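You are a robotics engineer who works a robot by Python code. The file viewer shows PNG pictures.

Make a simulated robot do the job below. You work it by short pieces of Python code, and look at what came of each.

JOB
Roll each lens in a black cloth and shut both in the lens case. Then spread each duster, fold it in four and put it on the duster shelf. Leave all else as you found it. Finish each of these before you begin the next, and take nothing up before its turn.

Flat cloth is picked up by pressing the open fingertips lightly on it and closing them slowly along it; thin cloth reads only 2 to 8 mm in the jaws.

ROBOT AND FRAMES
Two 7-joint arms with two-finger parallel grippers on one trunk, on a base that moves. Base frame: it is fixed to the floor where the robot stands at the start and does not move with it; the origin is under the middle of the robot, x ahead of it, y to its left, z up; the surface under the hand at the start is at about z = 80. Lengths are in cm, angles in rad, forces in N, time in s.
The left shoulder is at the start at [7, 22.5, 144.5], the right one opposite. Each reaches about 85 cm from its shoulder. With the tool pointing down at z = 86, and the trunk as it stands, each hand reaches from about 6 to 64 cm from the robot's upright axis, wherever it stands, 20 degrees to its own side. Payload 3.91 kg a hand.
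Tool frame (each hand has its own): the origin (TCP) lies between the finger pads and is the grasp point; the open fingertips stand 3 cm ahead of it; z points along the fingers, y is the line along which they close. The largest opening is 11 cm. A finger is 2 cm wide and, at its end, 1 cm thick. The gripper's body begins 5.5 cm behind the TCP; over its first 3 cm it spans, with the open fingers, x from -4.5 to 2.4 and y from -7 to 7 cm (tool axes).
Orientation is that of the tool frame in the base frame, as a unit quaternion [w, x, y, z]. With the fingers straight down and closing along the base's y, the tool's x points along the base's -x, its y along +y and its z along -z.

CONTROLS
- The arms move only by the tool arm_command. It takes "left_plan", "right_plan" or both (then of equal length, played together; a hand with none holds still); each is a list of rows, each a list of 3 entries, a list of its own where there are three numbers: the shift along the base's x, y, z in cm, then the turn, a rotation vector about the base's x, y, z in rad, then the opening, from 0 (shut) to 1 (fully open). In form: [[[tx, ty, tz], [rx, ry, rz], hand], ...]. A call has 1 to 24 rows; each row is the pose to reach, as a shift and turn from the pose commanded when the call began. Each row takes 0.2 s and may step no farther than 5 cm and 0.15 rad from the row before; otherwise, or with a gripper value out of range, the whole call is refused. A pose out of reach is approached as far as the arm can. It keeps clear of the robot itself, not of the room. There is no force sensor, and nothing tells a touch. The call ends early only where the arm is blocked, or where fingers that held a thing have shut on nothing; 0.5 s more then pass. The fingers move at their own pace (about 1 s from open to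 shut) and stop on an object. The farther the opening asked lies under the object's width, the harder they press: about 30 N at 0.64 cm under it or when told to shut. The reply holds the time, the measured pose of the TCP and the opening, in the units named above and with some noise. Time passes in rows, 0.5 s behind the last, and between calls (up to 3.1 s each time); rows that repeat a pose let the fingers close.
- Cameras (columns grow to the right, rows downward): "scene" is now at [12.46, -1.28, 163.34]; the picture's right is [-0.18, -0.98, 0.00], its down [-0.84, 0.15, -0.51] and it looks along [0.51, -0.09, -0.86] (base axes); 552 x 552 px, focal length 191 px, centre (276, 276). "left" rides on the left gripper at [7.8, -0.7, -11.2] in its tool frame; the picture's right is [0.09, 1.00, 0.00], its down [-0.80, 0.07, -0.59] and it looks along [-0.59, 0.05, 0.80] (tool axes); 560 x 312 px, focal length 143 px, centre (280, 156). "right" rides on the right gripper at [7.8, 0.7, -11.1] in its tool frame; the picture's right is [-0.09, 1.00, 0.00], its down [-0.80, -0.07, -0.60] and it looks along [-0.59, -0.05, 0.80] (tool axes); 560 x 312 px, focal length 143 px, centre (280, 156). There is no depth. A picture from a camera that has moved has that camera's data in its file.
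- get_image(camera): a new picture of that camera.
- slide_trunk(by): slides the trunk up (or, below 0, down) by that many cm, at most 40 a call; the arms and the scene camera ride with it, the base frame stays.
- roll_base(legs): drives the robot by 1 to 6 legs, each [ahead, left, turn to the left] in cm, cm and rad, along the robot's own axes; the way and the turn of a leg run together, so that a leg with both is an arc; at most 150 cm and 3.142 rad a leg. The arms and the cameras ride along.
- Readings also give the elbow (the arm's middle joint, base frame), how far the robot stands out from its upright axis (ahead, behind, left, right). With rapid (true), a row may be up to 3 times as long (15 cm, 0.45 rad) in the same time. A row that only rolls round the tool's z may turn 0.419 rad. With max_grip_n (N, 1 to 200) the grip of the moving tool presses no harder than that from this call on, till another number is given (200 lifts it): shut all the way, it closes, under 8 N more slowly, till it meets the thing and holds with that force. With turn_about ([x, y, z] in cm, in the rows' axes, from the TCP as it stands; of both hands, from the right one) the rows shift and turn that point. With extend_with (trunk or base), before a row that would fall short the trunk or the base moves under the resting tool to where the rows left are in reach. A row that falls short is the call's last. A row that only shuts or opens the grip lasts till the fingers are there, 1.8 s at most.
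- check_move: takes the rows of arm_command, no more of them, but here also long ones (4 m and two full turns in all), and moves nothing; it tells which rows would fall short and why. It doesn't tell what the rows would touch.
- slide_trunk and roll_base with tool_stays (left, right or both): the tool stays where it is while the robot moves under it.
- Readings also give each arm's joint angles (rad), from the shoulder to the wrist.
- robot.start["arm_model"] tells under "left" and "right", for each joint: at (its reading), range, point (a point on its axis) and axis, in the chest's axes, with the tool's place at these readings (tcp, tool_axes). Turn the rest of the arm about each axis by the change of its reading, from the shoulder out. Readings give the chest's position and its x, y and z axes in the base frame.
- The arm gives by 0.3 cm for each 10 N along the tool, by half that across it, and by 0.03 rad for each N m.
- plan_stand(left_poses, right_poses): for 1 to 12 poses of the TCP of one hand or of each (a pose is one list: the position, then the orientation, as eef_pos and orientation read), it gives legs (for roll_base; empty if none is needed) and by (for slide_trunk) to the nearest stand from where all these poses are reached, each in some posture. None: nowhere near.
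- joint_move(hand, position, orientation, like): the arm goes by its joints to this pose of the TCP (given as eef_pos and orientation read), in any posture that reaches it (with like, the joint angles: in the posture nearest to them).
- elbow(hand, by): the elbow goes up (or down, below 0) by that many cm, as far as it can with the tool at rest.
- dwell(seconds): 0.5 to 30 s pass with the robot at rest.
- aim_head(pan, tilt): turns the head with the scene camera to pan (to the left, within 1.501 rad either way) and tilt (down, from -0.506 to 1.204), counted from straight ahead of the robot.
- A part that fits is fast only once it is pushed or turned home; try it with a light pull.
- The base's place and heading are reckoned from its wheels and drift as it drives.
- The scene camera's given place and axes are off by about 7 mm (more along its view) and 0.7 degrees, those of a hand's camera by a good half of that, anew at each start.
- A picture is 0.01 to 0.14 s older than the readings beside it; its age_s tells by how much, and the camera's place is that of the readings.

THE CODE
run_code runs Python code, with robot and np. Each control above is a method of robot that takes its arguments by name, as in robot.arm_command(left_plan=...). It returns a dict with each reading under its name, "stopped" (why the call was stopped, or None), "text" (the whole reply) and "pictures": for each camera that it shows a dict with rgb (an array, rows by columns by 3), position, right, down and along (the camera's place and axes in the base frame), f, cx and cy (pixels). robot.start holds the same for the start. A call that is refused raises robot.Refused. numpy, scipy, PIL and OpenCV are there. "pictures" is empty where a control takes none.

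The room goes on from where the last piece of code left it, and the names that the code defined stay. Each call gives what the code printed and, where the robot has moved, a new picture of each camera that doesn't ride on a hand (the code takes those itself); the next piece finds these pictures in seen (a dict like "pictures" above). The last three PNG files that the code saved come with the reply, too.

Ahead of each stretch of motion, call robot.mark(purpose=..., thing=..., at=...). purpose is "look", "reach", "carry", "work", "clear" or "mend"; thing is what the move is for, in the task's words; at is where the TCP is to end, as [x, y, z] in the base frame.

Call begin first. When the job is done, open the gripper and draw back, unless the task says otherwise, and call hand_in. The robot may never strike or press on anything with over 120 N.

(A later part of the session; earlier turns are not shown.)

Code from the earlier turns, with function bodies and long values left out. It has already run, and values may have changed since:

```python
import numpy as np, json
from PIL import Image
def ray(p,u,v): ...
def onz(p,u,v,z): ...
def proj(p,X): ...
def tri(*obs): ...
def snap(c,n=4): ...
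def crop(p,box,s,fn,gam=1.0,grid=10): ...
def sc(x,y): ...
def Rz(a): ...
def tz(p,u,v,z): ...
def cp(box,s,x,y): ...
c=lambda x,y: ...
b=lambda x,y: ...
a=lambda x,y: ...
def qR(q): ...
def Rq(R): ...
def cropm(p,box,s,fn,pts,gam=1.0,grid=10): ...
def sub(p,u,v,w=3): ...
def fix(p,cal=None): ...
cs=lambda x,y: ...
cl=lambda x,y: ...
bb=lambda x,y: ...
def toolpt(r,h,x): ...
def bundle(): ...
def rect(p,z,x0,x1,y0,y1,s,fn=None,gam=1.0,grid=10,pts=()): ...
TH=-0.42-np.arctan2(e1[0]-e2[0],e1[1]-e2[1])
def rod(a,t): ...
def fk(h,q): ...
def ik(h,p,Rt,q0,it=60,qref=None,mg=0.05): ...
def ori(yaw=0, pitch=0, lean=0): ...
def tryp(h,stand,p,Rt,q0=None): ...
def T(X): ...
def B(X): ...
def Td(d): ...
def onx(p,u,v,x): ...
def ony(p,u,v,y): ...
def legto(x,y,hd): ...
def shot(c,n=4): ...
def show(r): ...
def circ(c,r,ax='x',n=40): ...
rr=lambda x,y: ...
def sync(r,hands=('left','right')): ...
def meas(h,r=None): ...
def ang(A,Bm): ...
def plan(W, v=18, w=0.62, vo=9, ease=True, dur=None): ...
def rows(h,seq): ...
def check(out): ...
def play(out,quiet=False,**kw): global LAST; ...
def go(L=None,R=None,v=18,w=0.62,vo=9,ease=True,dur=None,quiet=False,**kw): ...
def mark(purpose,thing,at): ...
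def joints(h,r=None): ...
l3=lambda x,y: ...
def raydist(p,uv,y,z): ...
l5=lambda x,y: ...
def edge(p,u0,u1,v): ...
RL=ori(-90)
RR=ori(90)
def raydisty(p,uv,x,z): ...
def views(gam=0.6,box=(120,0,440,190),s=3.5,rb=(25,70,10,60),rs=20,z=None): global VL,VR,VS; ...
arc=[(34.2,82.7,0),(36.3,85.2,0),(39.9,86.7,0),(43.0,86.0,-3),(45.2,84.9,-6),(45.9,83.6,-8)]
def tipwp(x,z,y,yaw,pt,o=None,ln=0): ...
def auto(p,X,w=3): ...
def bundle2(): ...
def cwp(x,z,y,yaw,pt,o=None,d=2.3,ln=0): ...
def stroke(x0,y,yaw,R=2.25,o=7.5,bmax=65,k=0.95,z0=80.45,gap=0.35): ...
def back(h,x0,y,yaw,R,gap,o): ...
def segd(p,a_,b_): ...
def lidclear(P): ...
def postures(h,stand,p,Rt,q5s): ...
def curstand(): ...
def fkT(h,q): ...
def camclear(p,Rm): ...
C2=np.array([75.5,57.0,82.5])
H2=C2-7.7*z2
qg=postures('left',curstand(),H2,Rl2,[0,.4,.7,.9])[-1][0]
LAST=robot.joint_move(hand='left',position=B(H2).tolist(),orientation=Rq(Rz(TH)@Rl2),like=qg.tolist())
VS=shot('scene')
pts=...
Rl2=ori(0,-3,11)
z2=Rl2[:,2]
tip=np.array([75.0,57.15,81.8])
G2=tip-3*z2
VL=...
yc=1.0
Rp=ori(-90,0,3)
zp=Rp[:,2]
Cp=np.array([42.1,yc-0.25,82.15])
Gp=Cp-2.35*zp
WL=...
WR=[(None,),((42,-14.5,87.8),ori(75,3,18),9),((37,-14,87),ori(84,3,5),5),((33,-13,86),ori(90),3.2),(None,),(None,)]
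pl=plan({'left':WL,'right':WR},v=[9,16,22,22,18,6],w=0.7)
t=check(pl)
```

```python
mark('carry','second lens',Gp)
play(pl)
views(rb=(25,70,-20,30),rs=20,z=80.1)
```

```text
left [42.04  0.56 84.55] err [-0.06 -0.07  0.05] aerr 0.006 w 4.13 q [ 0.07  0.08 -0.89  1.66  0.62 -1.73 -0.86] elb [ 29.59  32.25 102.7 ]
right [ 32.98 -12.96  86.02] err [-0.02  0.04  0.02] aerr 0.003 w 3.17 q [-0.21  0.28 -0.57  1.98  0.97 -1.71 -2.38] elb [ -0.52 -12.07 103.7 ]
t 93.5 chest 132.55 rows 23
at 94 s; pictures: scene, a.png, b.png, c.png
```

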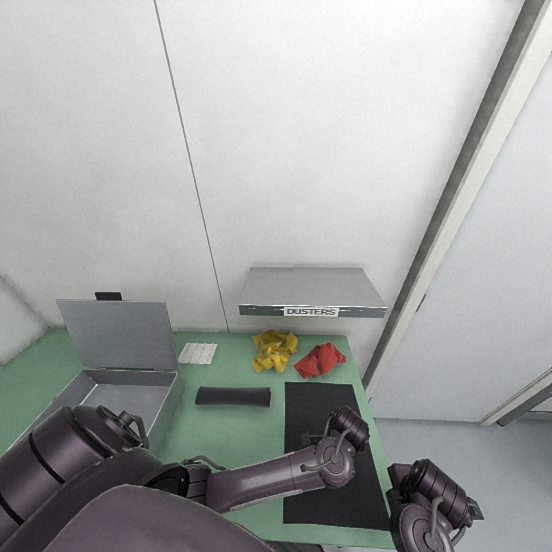

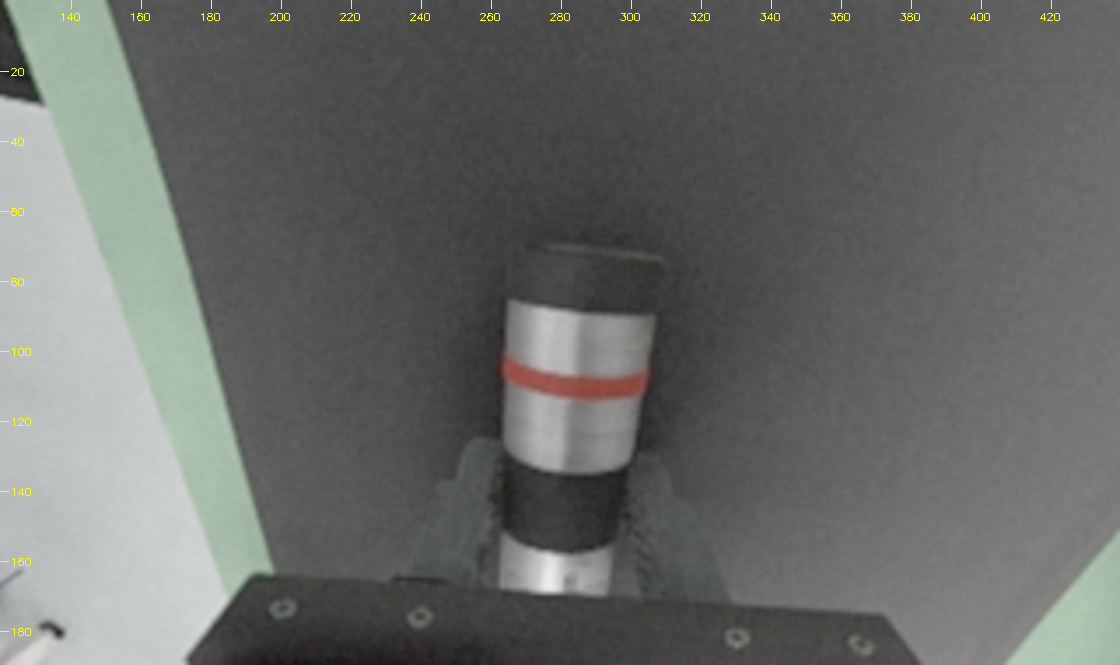

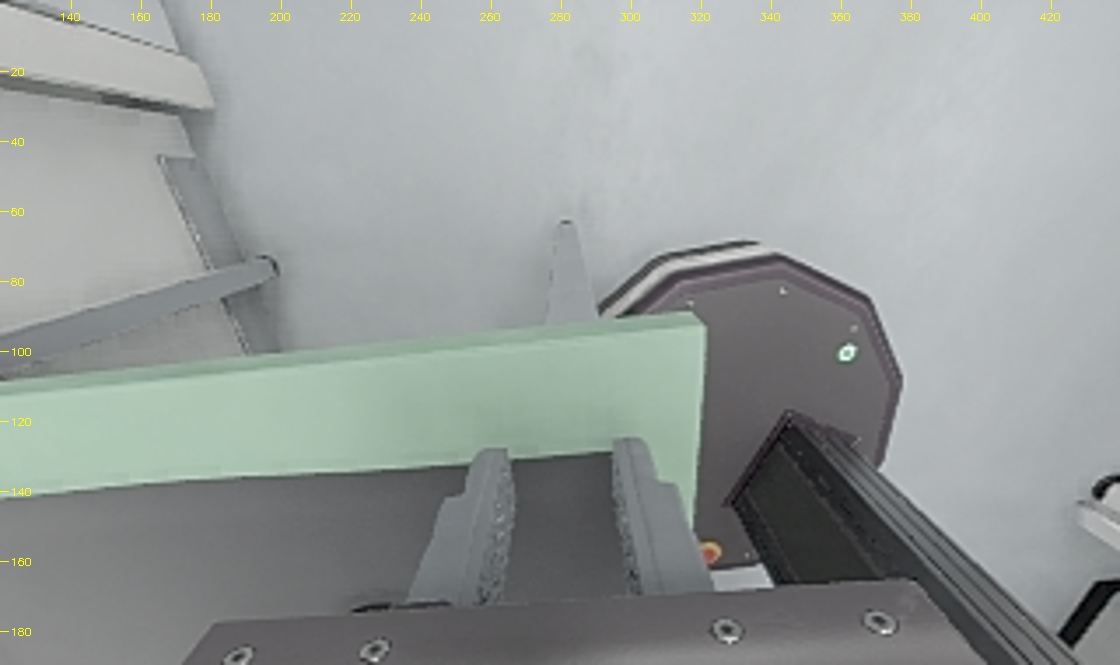

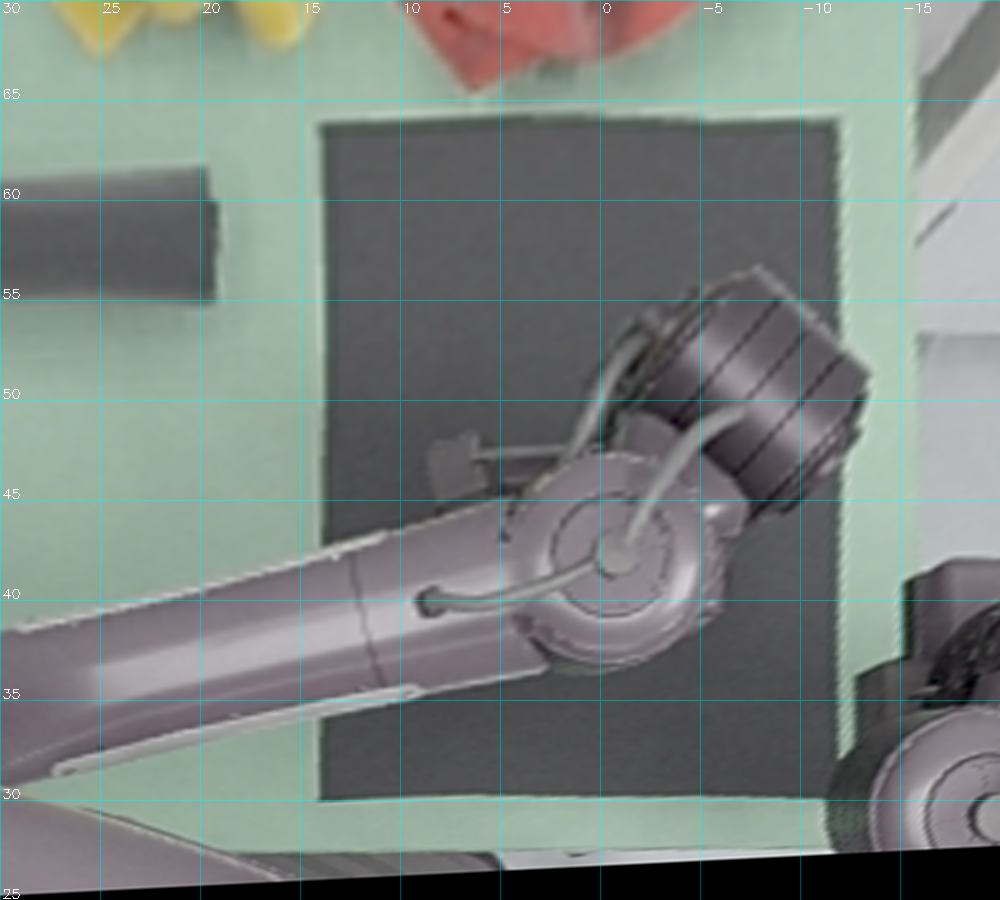

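```python
mark('clear','second lens',(42,1.5,89))
go(L=[(None,None,6.0)],dur=[0.2],ease=False,quiet=True)
WL=[((42,1.2,89),ori(-90,4),6.0),((35,7.5,87.5),ori(-90,3),3.6),((32.4,yc+7.5,83.6),RL,2.9)]
WR=[(None,),((32.6,-9,85),RR,3.0),((32.4,yc-7.5,83.6),RR,2.9)]
pl=plan({'left':WL,'right':WR},v=[10,16,10]);t=check(pl);print(t)
print(check(plan({'left':WL+[tipwp(x,z,yc+7.5,-90,0) for x,z,_ in arc],'right':WR+[tipwp(x,z,yc-7.5,90,0) for x,z,_ in arc]})))
if 'every' in t:
    mark('reach','black cloth',(32.4,8.5,83))
    play(pl);views(rb=(25,70,-20,30),rs=20,z=80.1)
```

```text
every row is in reach
every row is in reach
left [32.33  8.55 83.61] err [-0.07  0.05  0.01] aerr 0.007 w 2.88 q [-0.16  0.35 -1.07  1.98  0.73 -1.6  -0.74] elb [ 26.71  42.61 104.  ]
right [32.39 -6.43 83.68] err [-0.01  0.07  0.08] aerr 0.002 w 2.88 q [-0.21  0.27 -0.75  1.94  0.97 -1.62 -2.21] elb [ -0.67 -11.26 103.6 ]
t 96.7 chest 132.5 rows 10
at 97 s; pictures: scene, a.png, b.png, c.png
```

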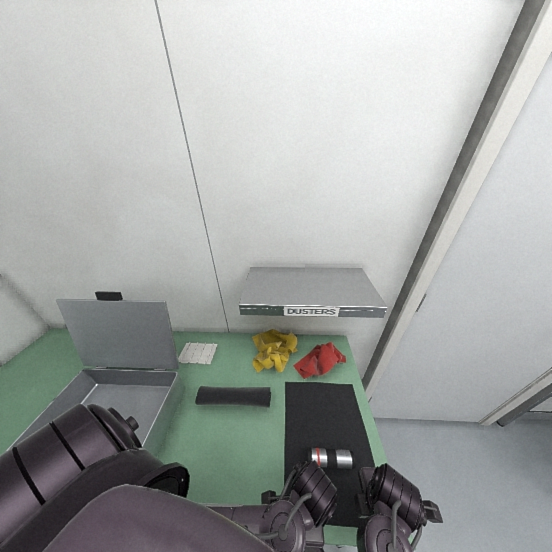

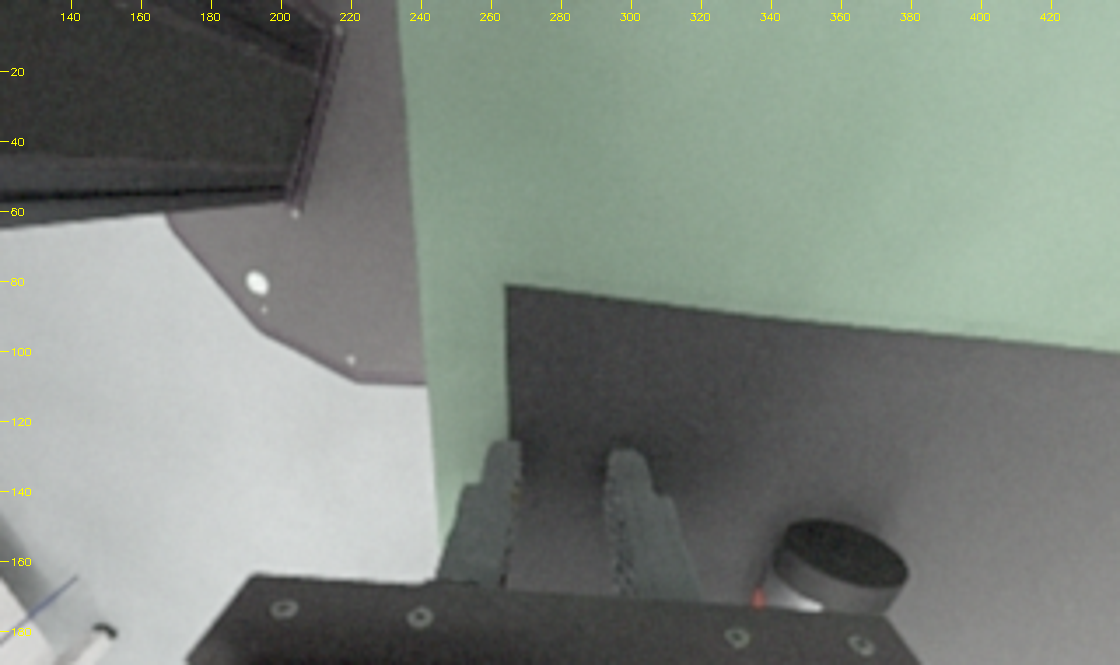

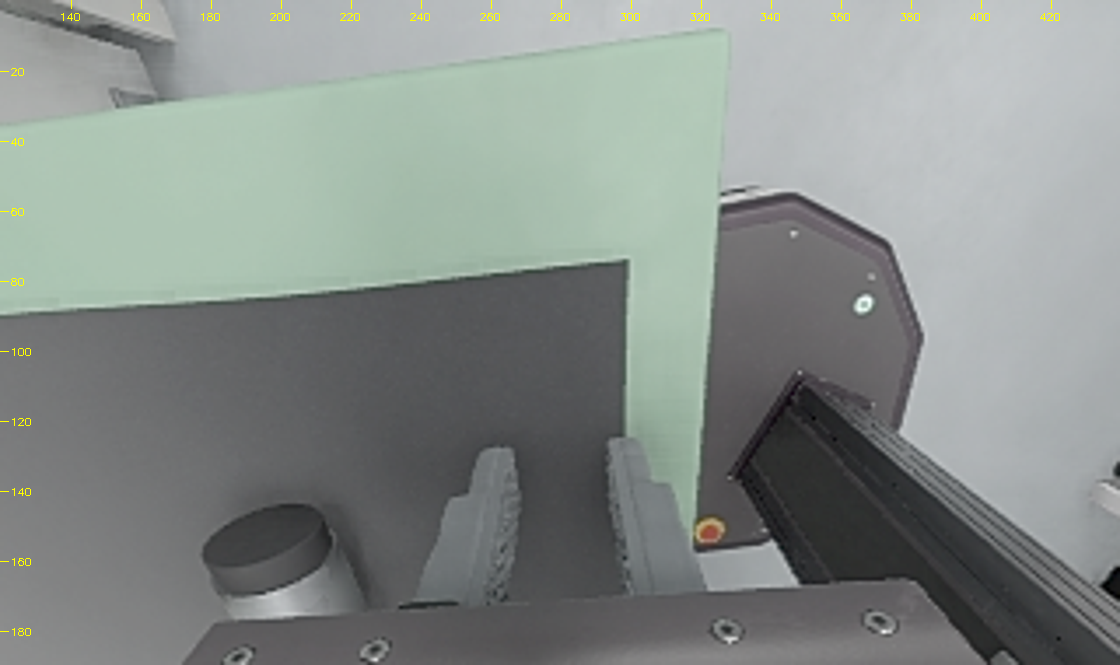

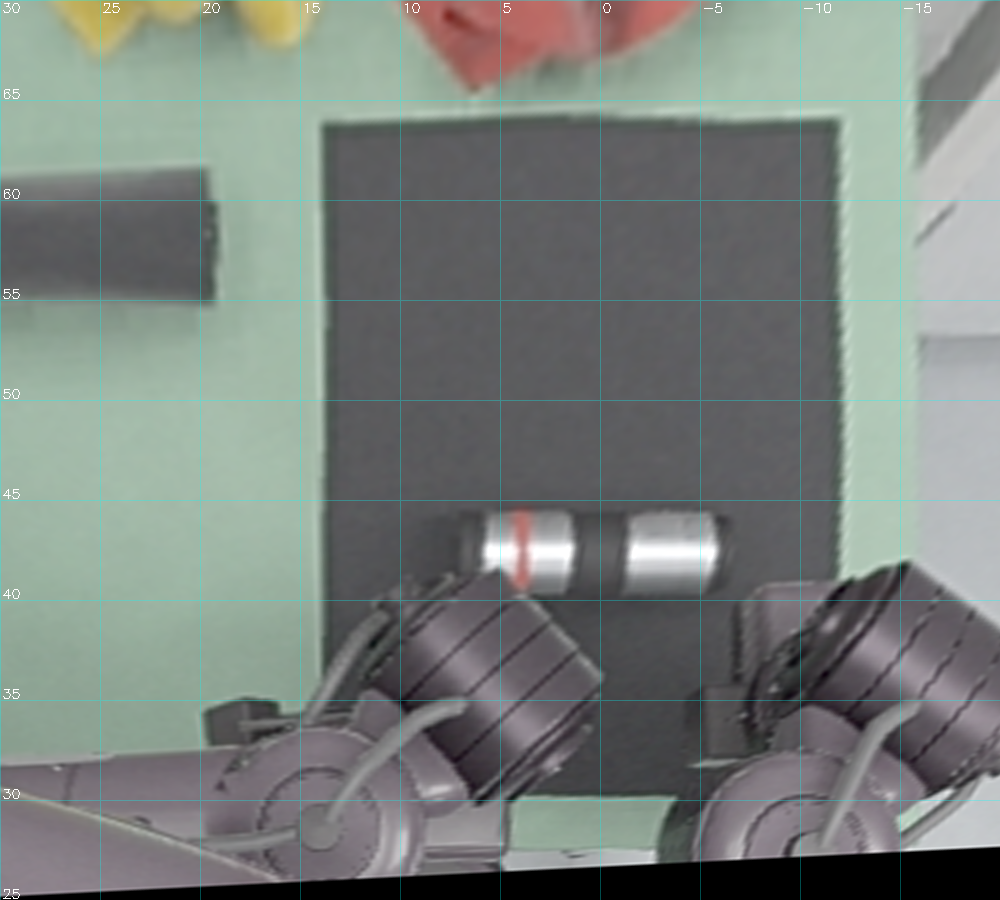

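```python
mark('work','black cloth',(46.2,8.5,85.7))
go(L=[((32.55,yc+7.45,82.93),)],R=[((32.5,yc-7.55,82.9),)],dur=[0.6],ease=False)
pl=plan({'left':[((33.8,yc+7.45,82.93),None,0),(None,None,0)],'right':[((33.75,yc-7.55,82.9),None,0),(None,None,0)]},dur=[1.6,0.6],ease=False)
play(pl,max_grip_n=30)
if min(LAST['left_width'],LAST['right_width'])>0.12:
    arcb=[(34.5,82.7),(36.5,85.1),(40.0,86.6),(43.1,85.9),(45.2,84.8),(45.9,83.6),(46.1,82.8)]
    pl=plan({'left':[tipwp(x,z,yc+7.45,-90,0) for x,z in arcb],'right':[tipwp(x,z,yc-7.55,90,0) for x,z in arcb]},v=[7,7,7,6,4,4,4])
    t=check(pl);print(t)
    if 'every' in t: play(pl)
views(rb=(25,70,-20,30),rs=20,z=82)
```

```text
left [32.46  8.42 83.15] err [-0.09 -0.03  0.22] aerr 0.004 w 2.88 q [-0.18  0.34 -1.05  1.96  0.72 -1.58 -0.76] elb [ 26.16  42.36 103.9 ]
right [32.45 -6.46 83.13] err [-0.05  0.09  0.23] aerr 0.003 w 2.85 q [-0.23  0.24 -0.73  1.92  0.97 -1.6  -2.23] elb [ -0.7 -10.5 103.5]
t 97.6 chest 132.52 rows 3
left [33.7   8.42 83.14] err [-0.1  -0.03  0.21] aerr 0.003 w 0.22 q [-0.2   0.32 -0.99  1.95  0.7  -1.58 -0.8 ] elb [ 25.53  42.06 103.8 ]
right [33.71 -6.47 83.14] err [-0.04  0.08  0.24] aerr 0.006 w 0.22 q [-0.21  0.21 -0.71  1.89  0.95 -1.61 -2.23] elb [  0.25  -9.94 103.2 ]
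t 100.9 chest 132.5 rows 11
every row is in reach
left [46.05  8.39 85.88] err [-0.05 -0.06  0.08] aerr 0.002 w 0.22 q [-0.09  0.19 -0.67  1.87  0.71 -1.71 -1.13] elb [ 27.21  37.55 102.8 ]
right [46.09 -6.44 85.86] err [-0.01  0.11  0.06] aerr 0.002 w 0.22 q [ 0.15  0.02 -0.72  1.57  0.87 -1.72 -2.17] elb [ 12.07  -9.46 103.1 ]
t 105.5 chest 132.51 rows 18
at 106 s; pictures: scene, a.png, b.png, c.png
```

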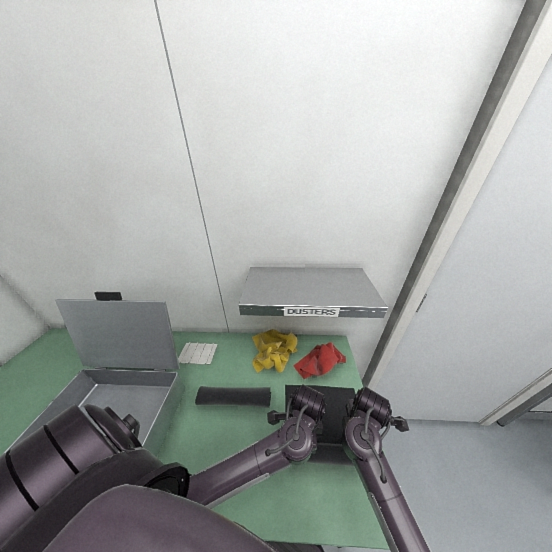

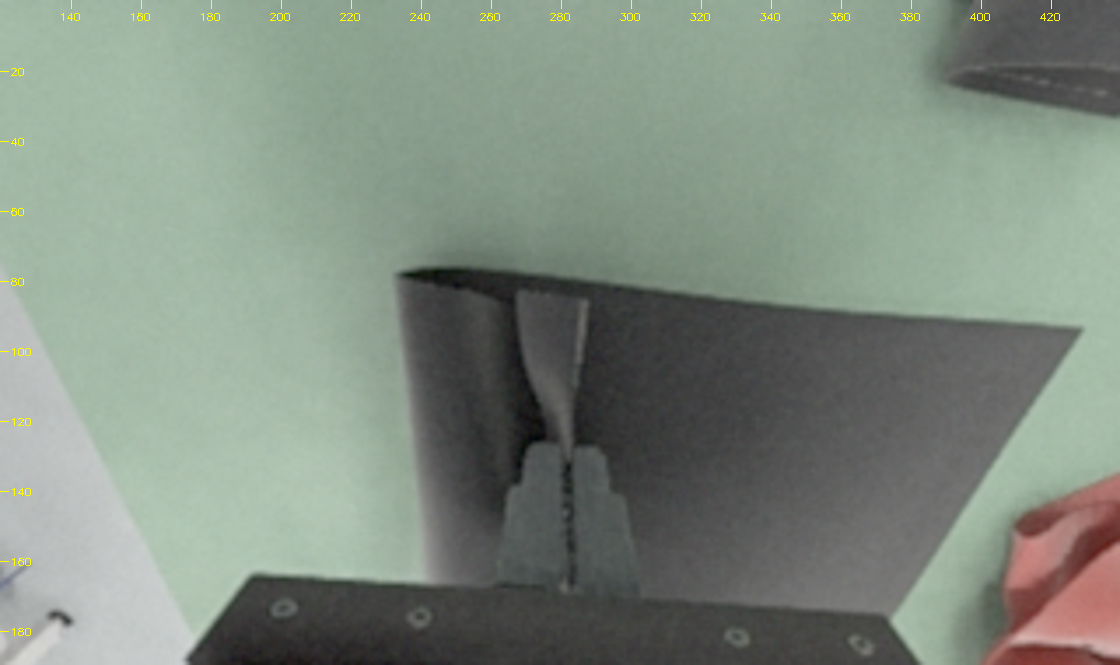

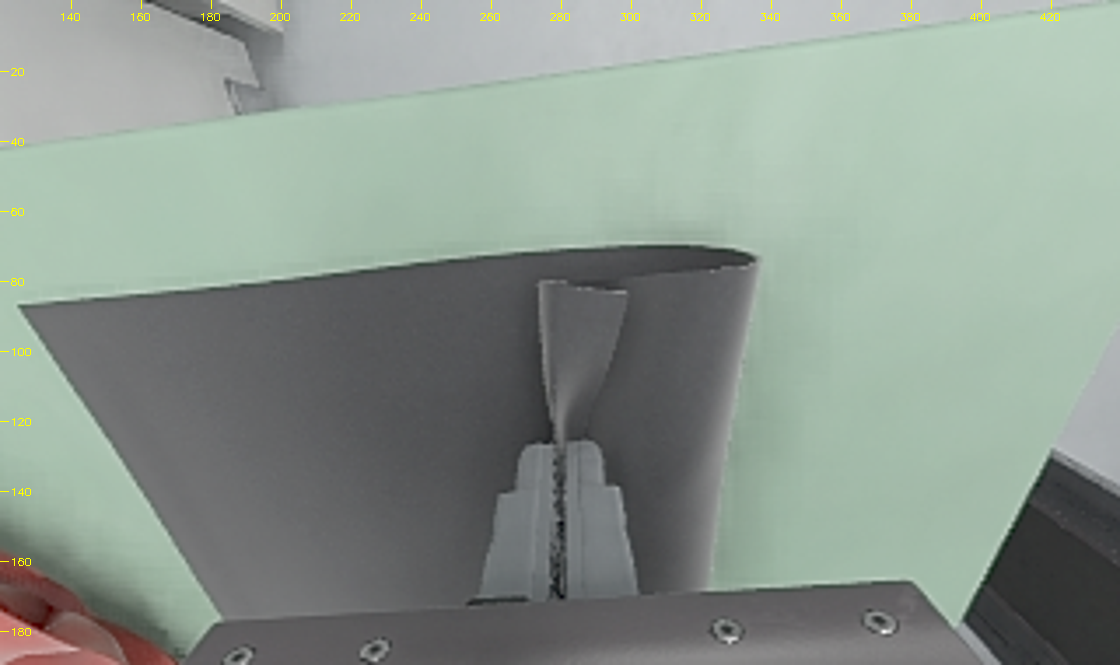

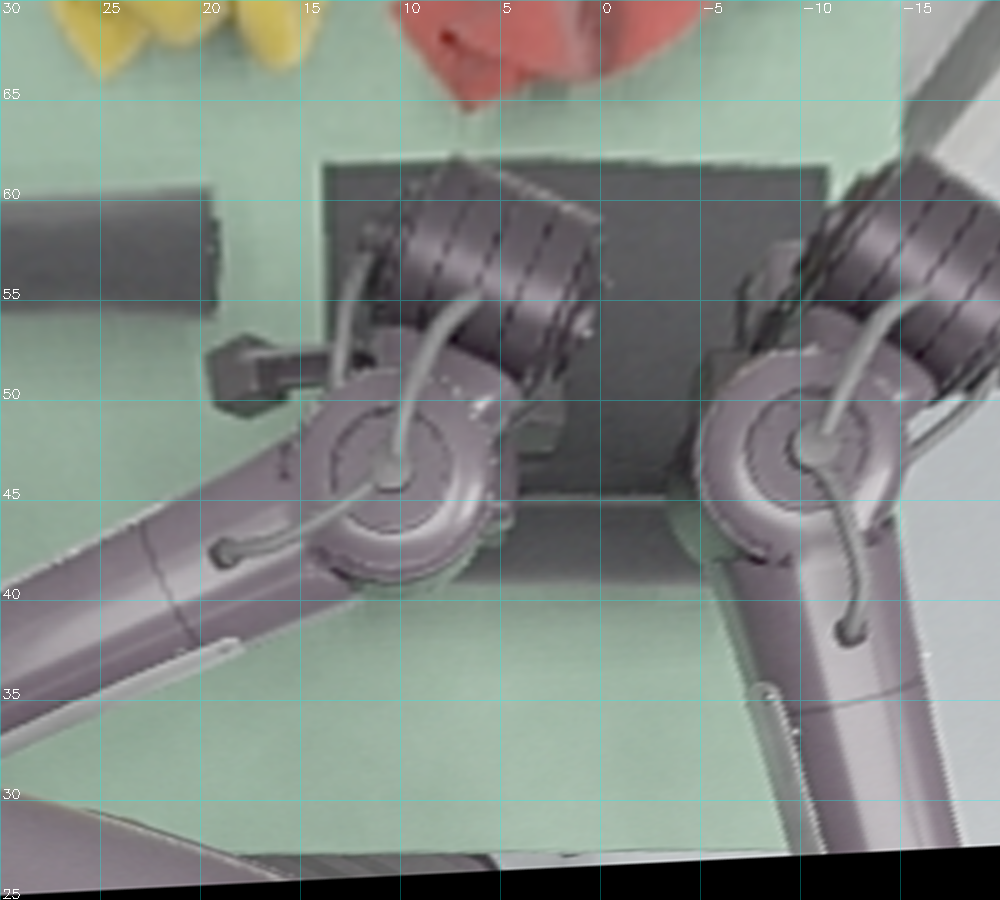

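```python
a2=[(46.8,82.8,1.5),(48.0,82.8,4.0),(48.6,83.3,4.0),(48.6,86.0,4.0)]
WL=[tipwp(x,z,yc+7.45,-90,0,o) for x,z,o in a2]+[((44,4,89.3),ori(-90,8),6.0)]
WR=[tipwp(x,z,yc-7.55,90,0,o) for x,z,o in a2]+[((47,-17,89),ori(85,3),6.0)]
pl=plan({'left':WL,'right':WR},dur=[0.2,0.4,0.4,0.6,0.9],ease=False);t=check(pl);print(t)
if 'every' in t:
    mark('clear','black cloth',WL[-1][0])
    play(pl);views(rb=(30,66,-18,22),rs=24,z=82);rect(VL,82.2,34,54,-8,16,40,'a.png',gam=0.6,grid=1)
```

```text
every row is in reach
left [43.88  3.87 89.37] err [-0.12 -0.13  0.07] aerr 0.005 w 6.02 q [ 0.12  0.29 -0.99  1.92  0.67 -1.76 -0.78] elb [ 33.39  37.58 103.7 ]
right [ 47.   -17.04  89.06] err [-0.   -0.04  0.06] aerr 0.006 w 6.05 q [ 0.18  0.07 -0.45  1.62  0.84 -1.76 -2.32] elb [ 12.51 -11.58 103.4 ]
t 109.2 chest 132.51 rows 13
at 109 s; pictures: scene, b.png, c.png, a.png
```

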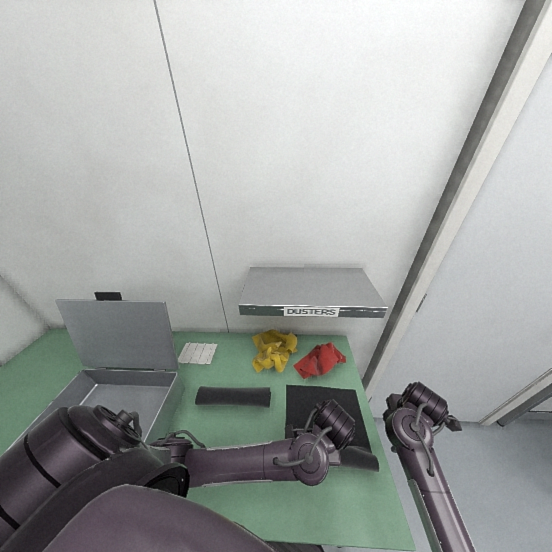

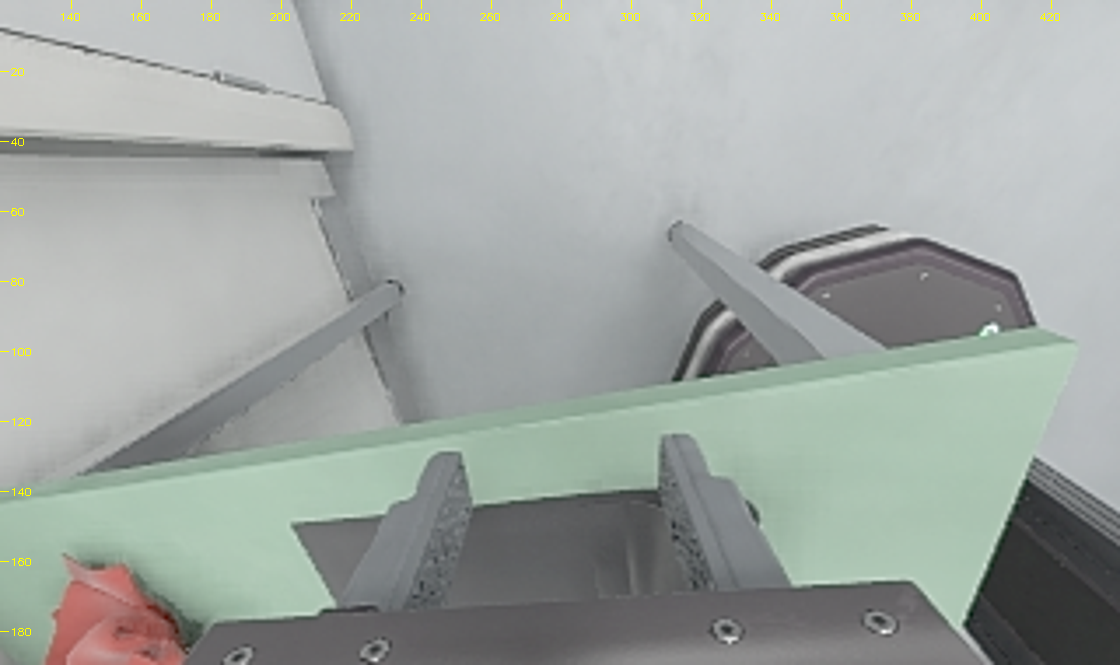

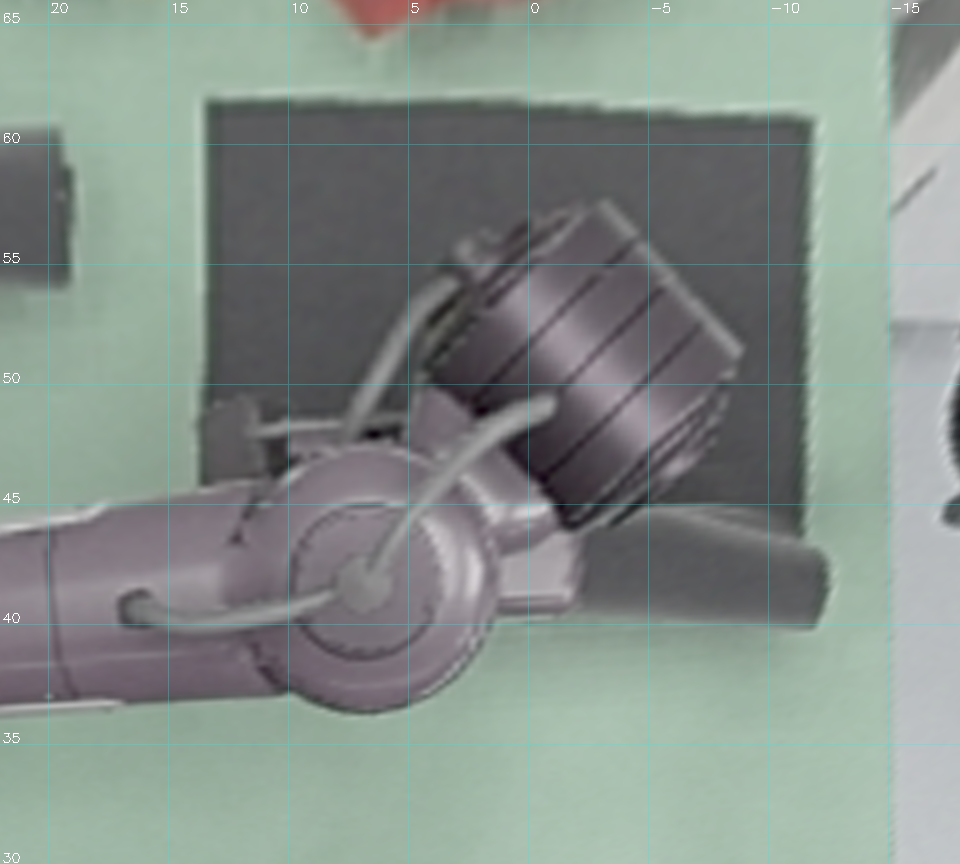

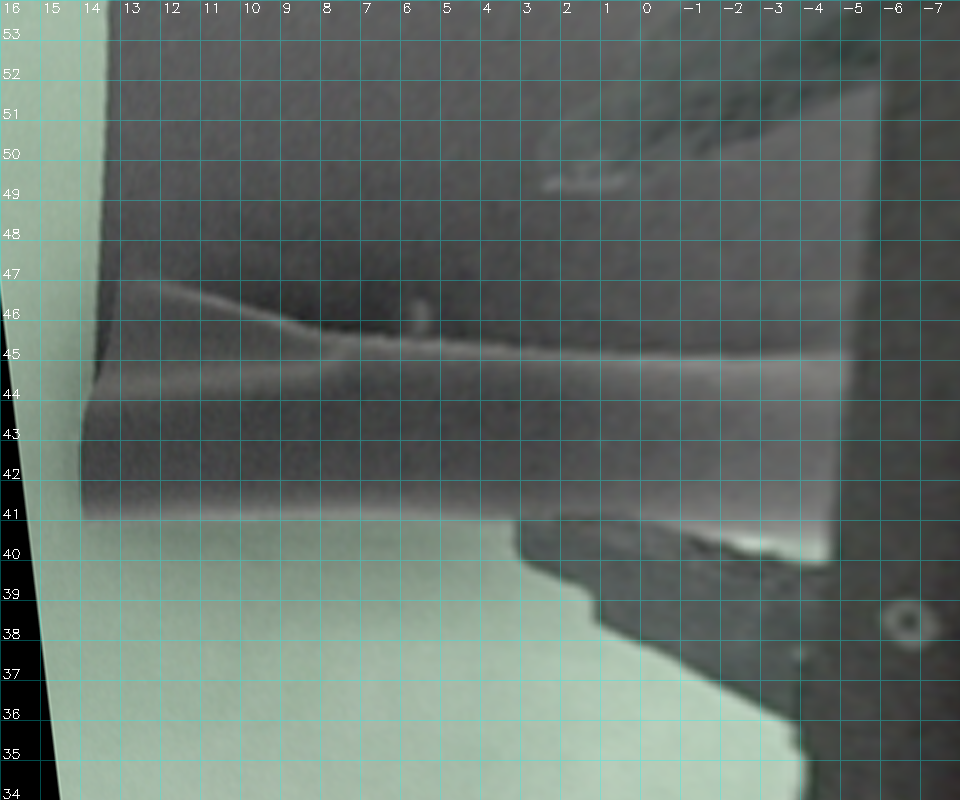

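```python
VL=shot('left',8);VR=shot('right',8)
crop(VL,(220,0,360,170),7,'a.png',gam=0.5);crop(VR,(260,125,360,185),10,'b.png',gam=0.5)
```

```text
at 109 s; pictures: a.png, b.png
```

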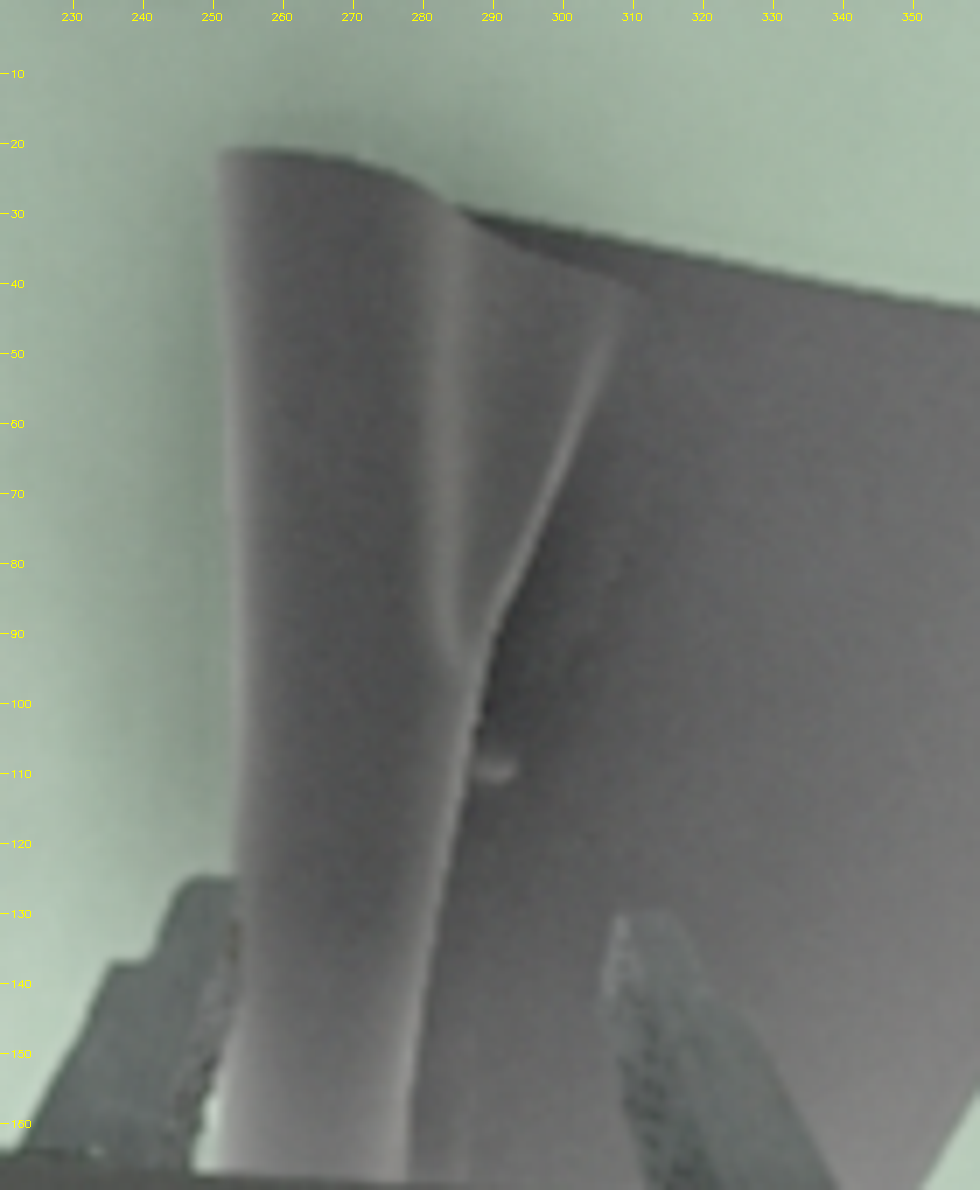

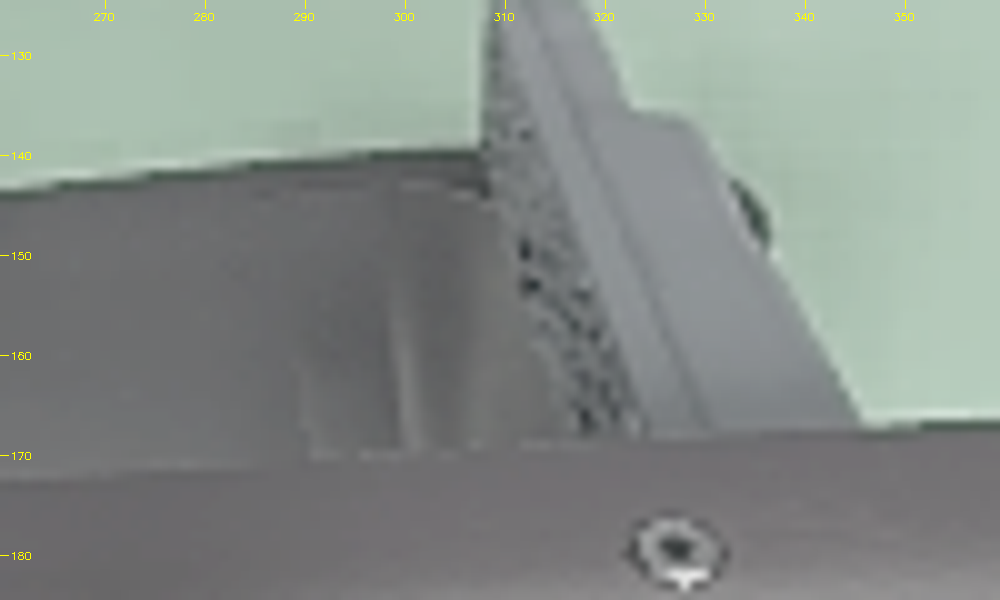

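```python
xc=42.95;zc=82.3;yc=0.7;yw=-92
app=[cwp(xc-0.8,zc+3.5,yc,yw,14,6.2),cwp(xc,zc,yc,yw,14,6.2)]
tuck=[cwp(xc-0.5,zc+2.3,yc,-90,-9),cwp(xc+1.8,zc+1.3,yc,-90,-15),cwp(xc+2.6,zc+0.6,yc,-90,-17),cwp(xc+0.4,zc+0.3,yc,-90,-17),cwp(xc-2.2,zc+0.2,yc,-90,-17)]
print(check(plan({'left':app})));print(check(plan({'left':app+tuck})))
```

```text
every row is in reach
every row is in reach
at 109 s; pictures: scene
```

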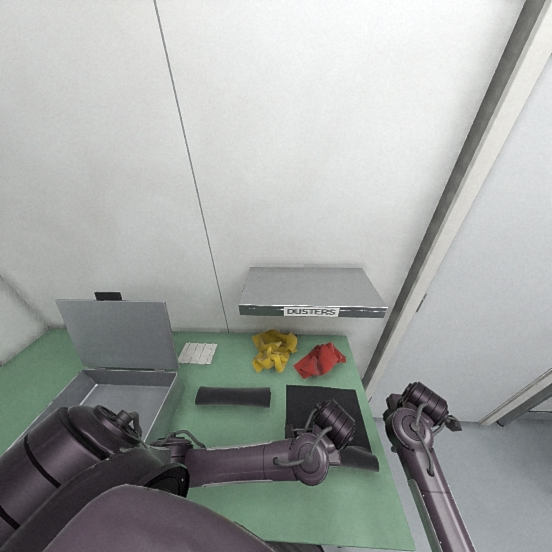

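```python
mark('reach','second lens in black cloth',app[-1][0])
go(L=app,v=[10,7])
go(L=[(None,None,0)],dur=[0.2],ease=False,max_grip_n=15)
if 4.0<LAST['left_width']<4.8:
    mark('work','second lens in black cloth',tuck[-1][0])
    pl=plan({'left':tuck},v=4,w=0.45);t=check(pl);print(t)
    if 'every' in t: play(pl)
views(rb=(30,66,-18,22),rs=24,z=82);crop(VR,(240,110,400,190),7,'b.png',gam=0.5,grid=20)
```

```text
left [42.33  0.57 84.53] err [-0.07 -0.13 -0.  ] aerr 0.008 w 6.02 q [ 0.19  0.23 -1.18  1.72  0.72 -1.6  -0.71] elb [ 34.08  34.92 103.6 ]
t 111.0 chest 132.5 rows 7
left [42.26  0.58 84.57] err [-0.13 -0.12  0.04] aerr 0.006 w 4.29 q [ 0.19  0.24 -1.18  1.72  0.72 -1.6  -0.7 ] elb [ 34.13  35.05 103.6 ]
t 112.5 chest 132.51 rows 1
every row is in reach
left [41.34  0.67 84.68] err [-0.08 -0.03 -0.02] aerr 0.007 w 4.29 q [-0.02 -0.11 -0.58  1.6   0.58 -1.84 -1.1 ] elb [ 25.34  28.6  102.8 ]
t 117.0 chest 132.5 rows 18
at 117 s; pictures: scene, a.png, c.png, b.png
```

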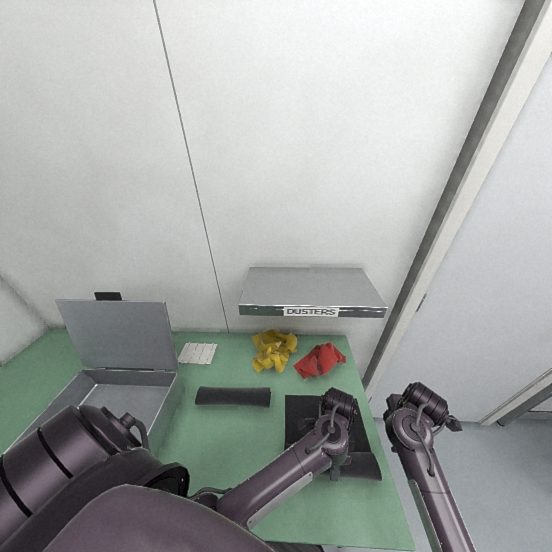

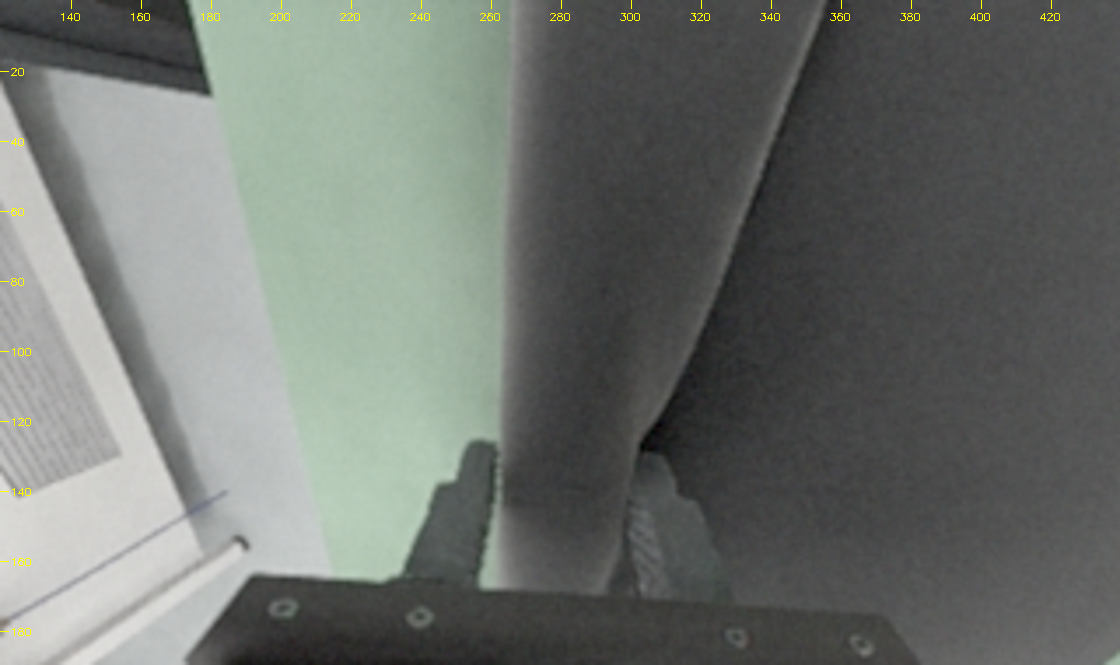

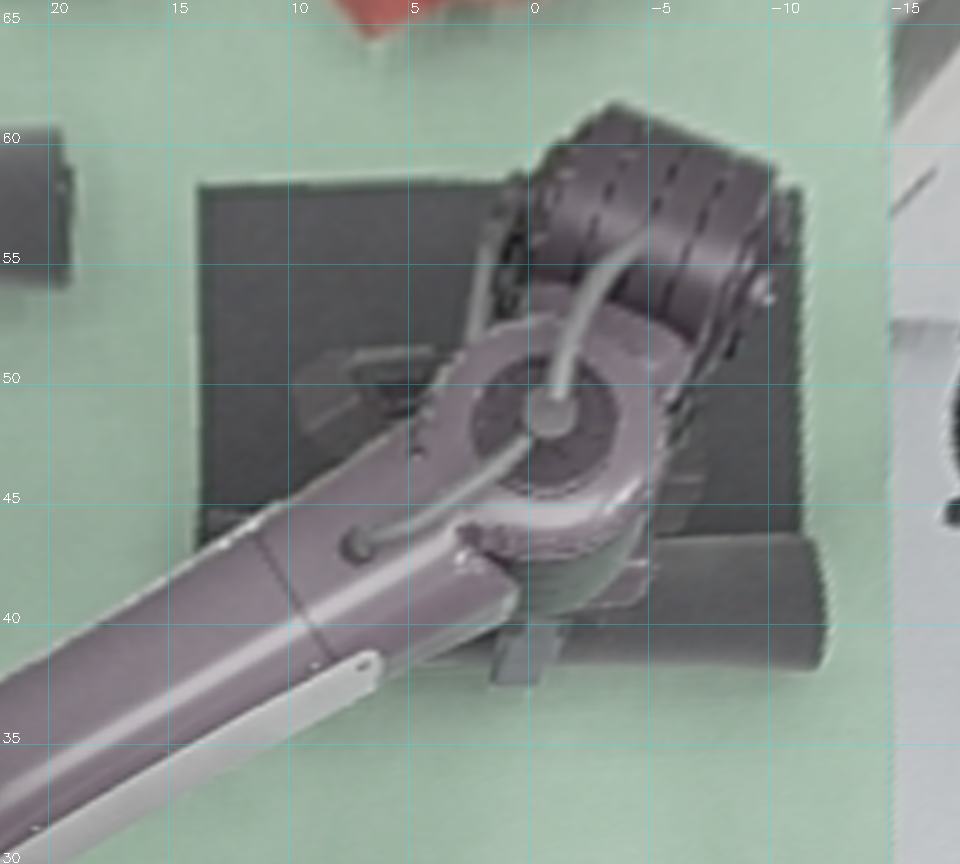

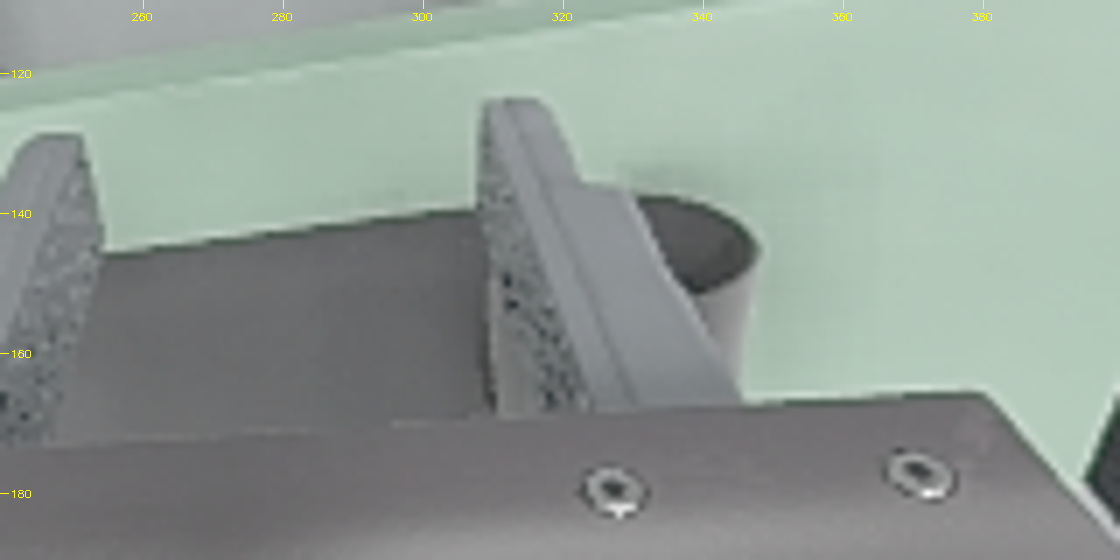

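```python
x0=40.7
mark('work','second lens in black cloth',(48,yc,87.3))
go(L=[cwp(x0,82.45,yc,-90,-17,5.8)],dur=[0.2],ease=False,quiet=True)
W,x1=stroke(x0,yc,-90,o=8.0,k=0.88);print(x1)
pl=plan({'left':[cwp(x0+0.5,82.6,yc,-90,-8,7.3)]+W},v=[5,5,4,4,4.5,4.5,4]);t=check(pl);print(t)
def rollview(y0=-18,y1=22):
    global VL,VS,VR
    VL=shot('left',3);VS=shot('scene',4);VR=shot('right',3)
    a_=rect(VL,82.2,33,68,y0+10,y1-5,22,gam=0.6,grid=2);b_=rect(VS,82,33,68,y0,y1,22,gam=0.6,grid=5)
    Image.fromarray(np.hstack([a_,b_])).save('a.png');crop(VR,(200,110,380,190),6,'b.png',gam=0.5,grid=20)
if 'every' in t:
    play(pl);rollview()
```

```text
44.5742387473167
every row is in reach
left [47.59  0.68 87.37] err [-0.03 -0.02  0.03] aerr 0.010 w 8.0 q [ 0.1   0.04 -0.72  1.68  0.58 -1.76 -0.98] elb [ 30.32  31.16 102.8 ]
t 120.9 chest 132.5 rows 14
at 121 s; pictures: scene, a.png, b.png
```

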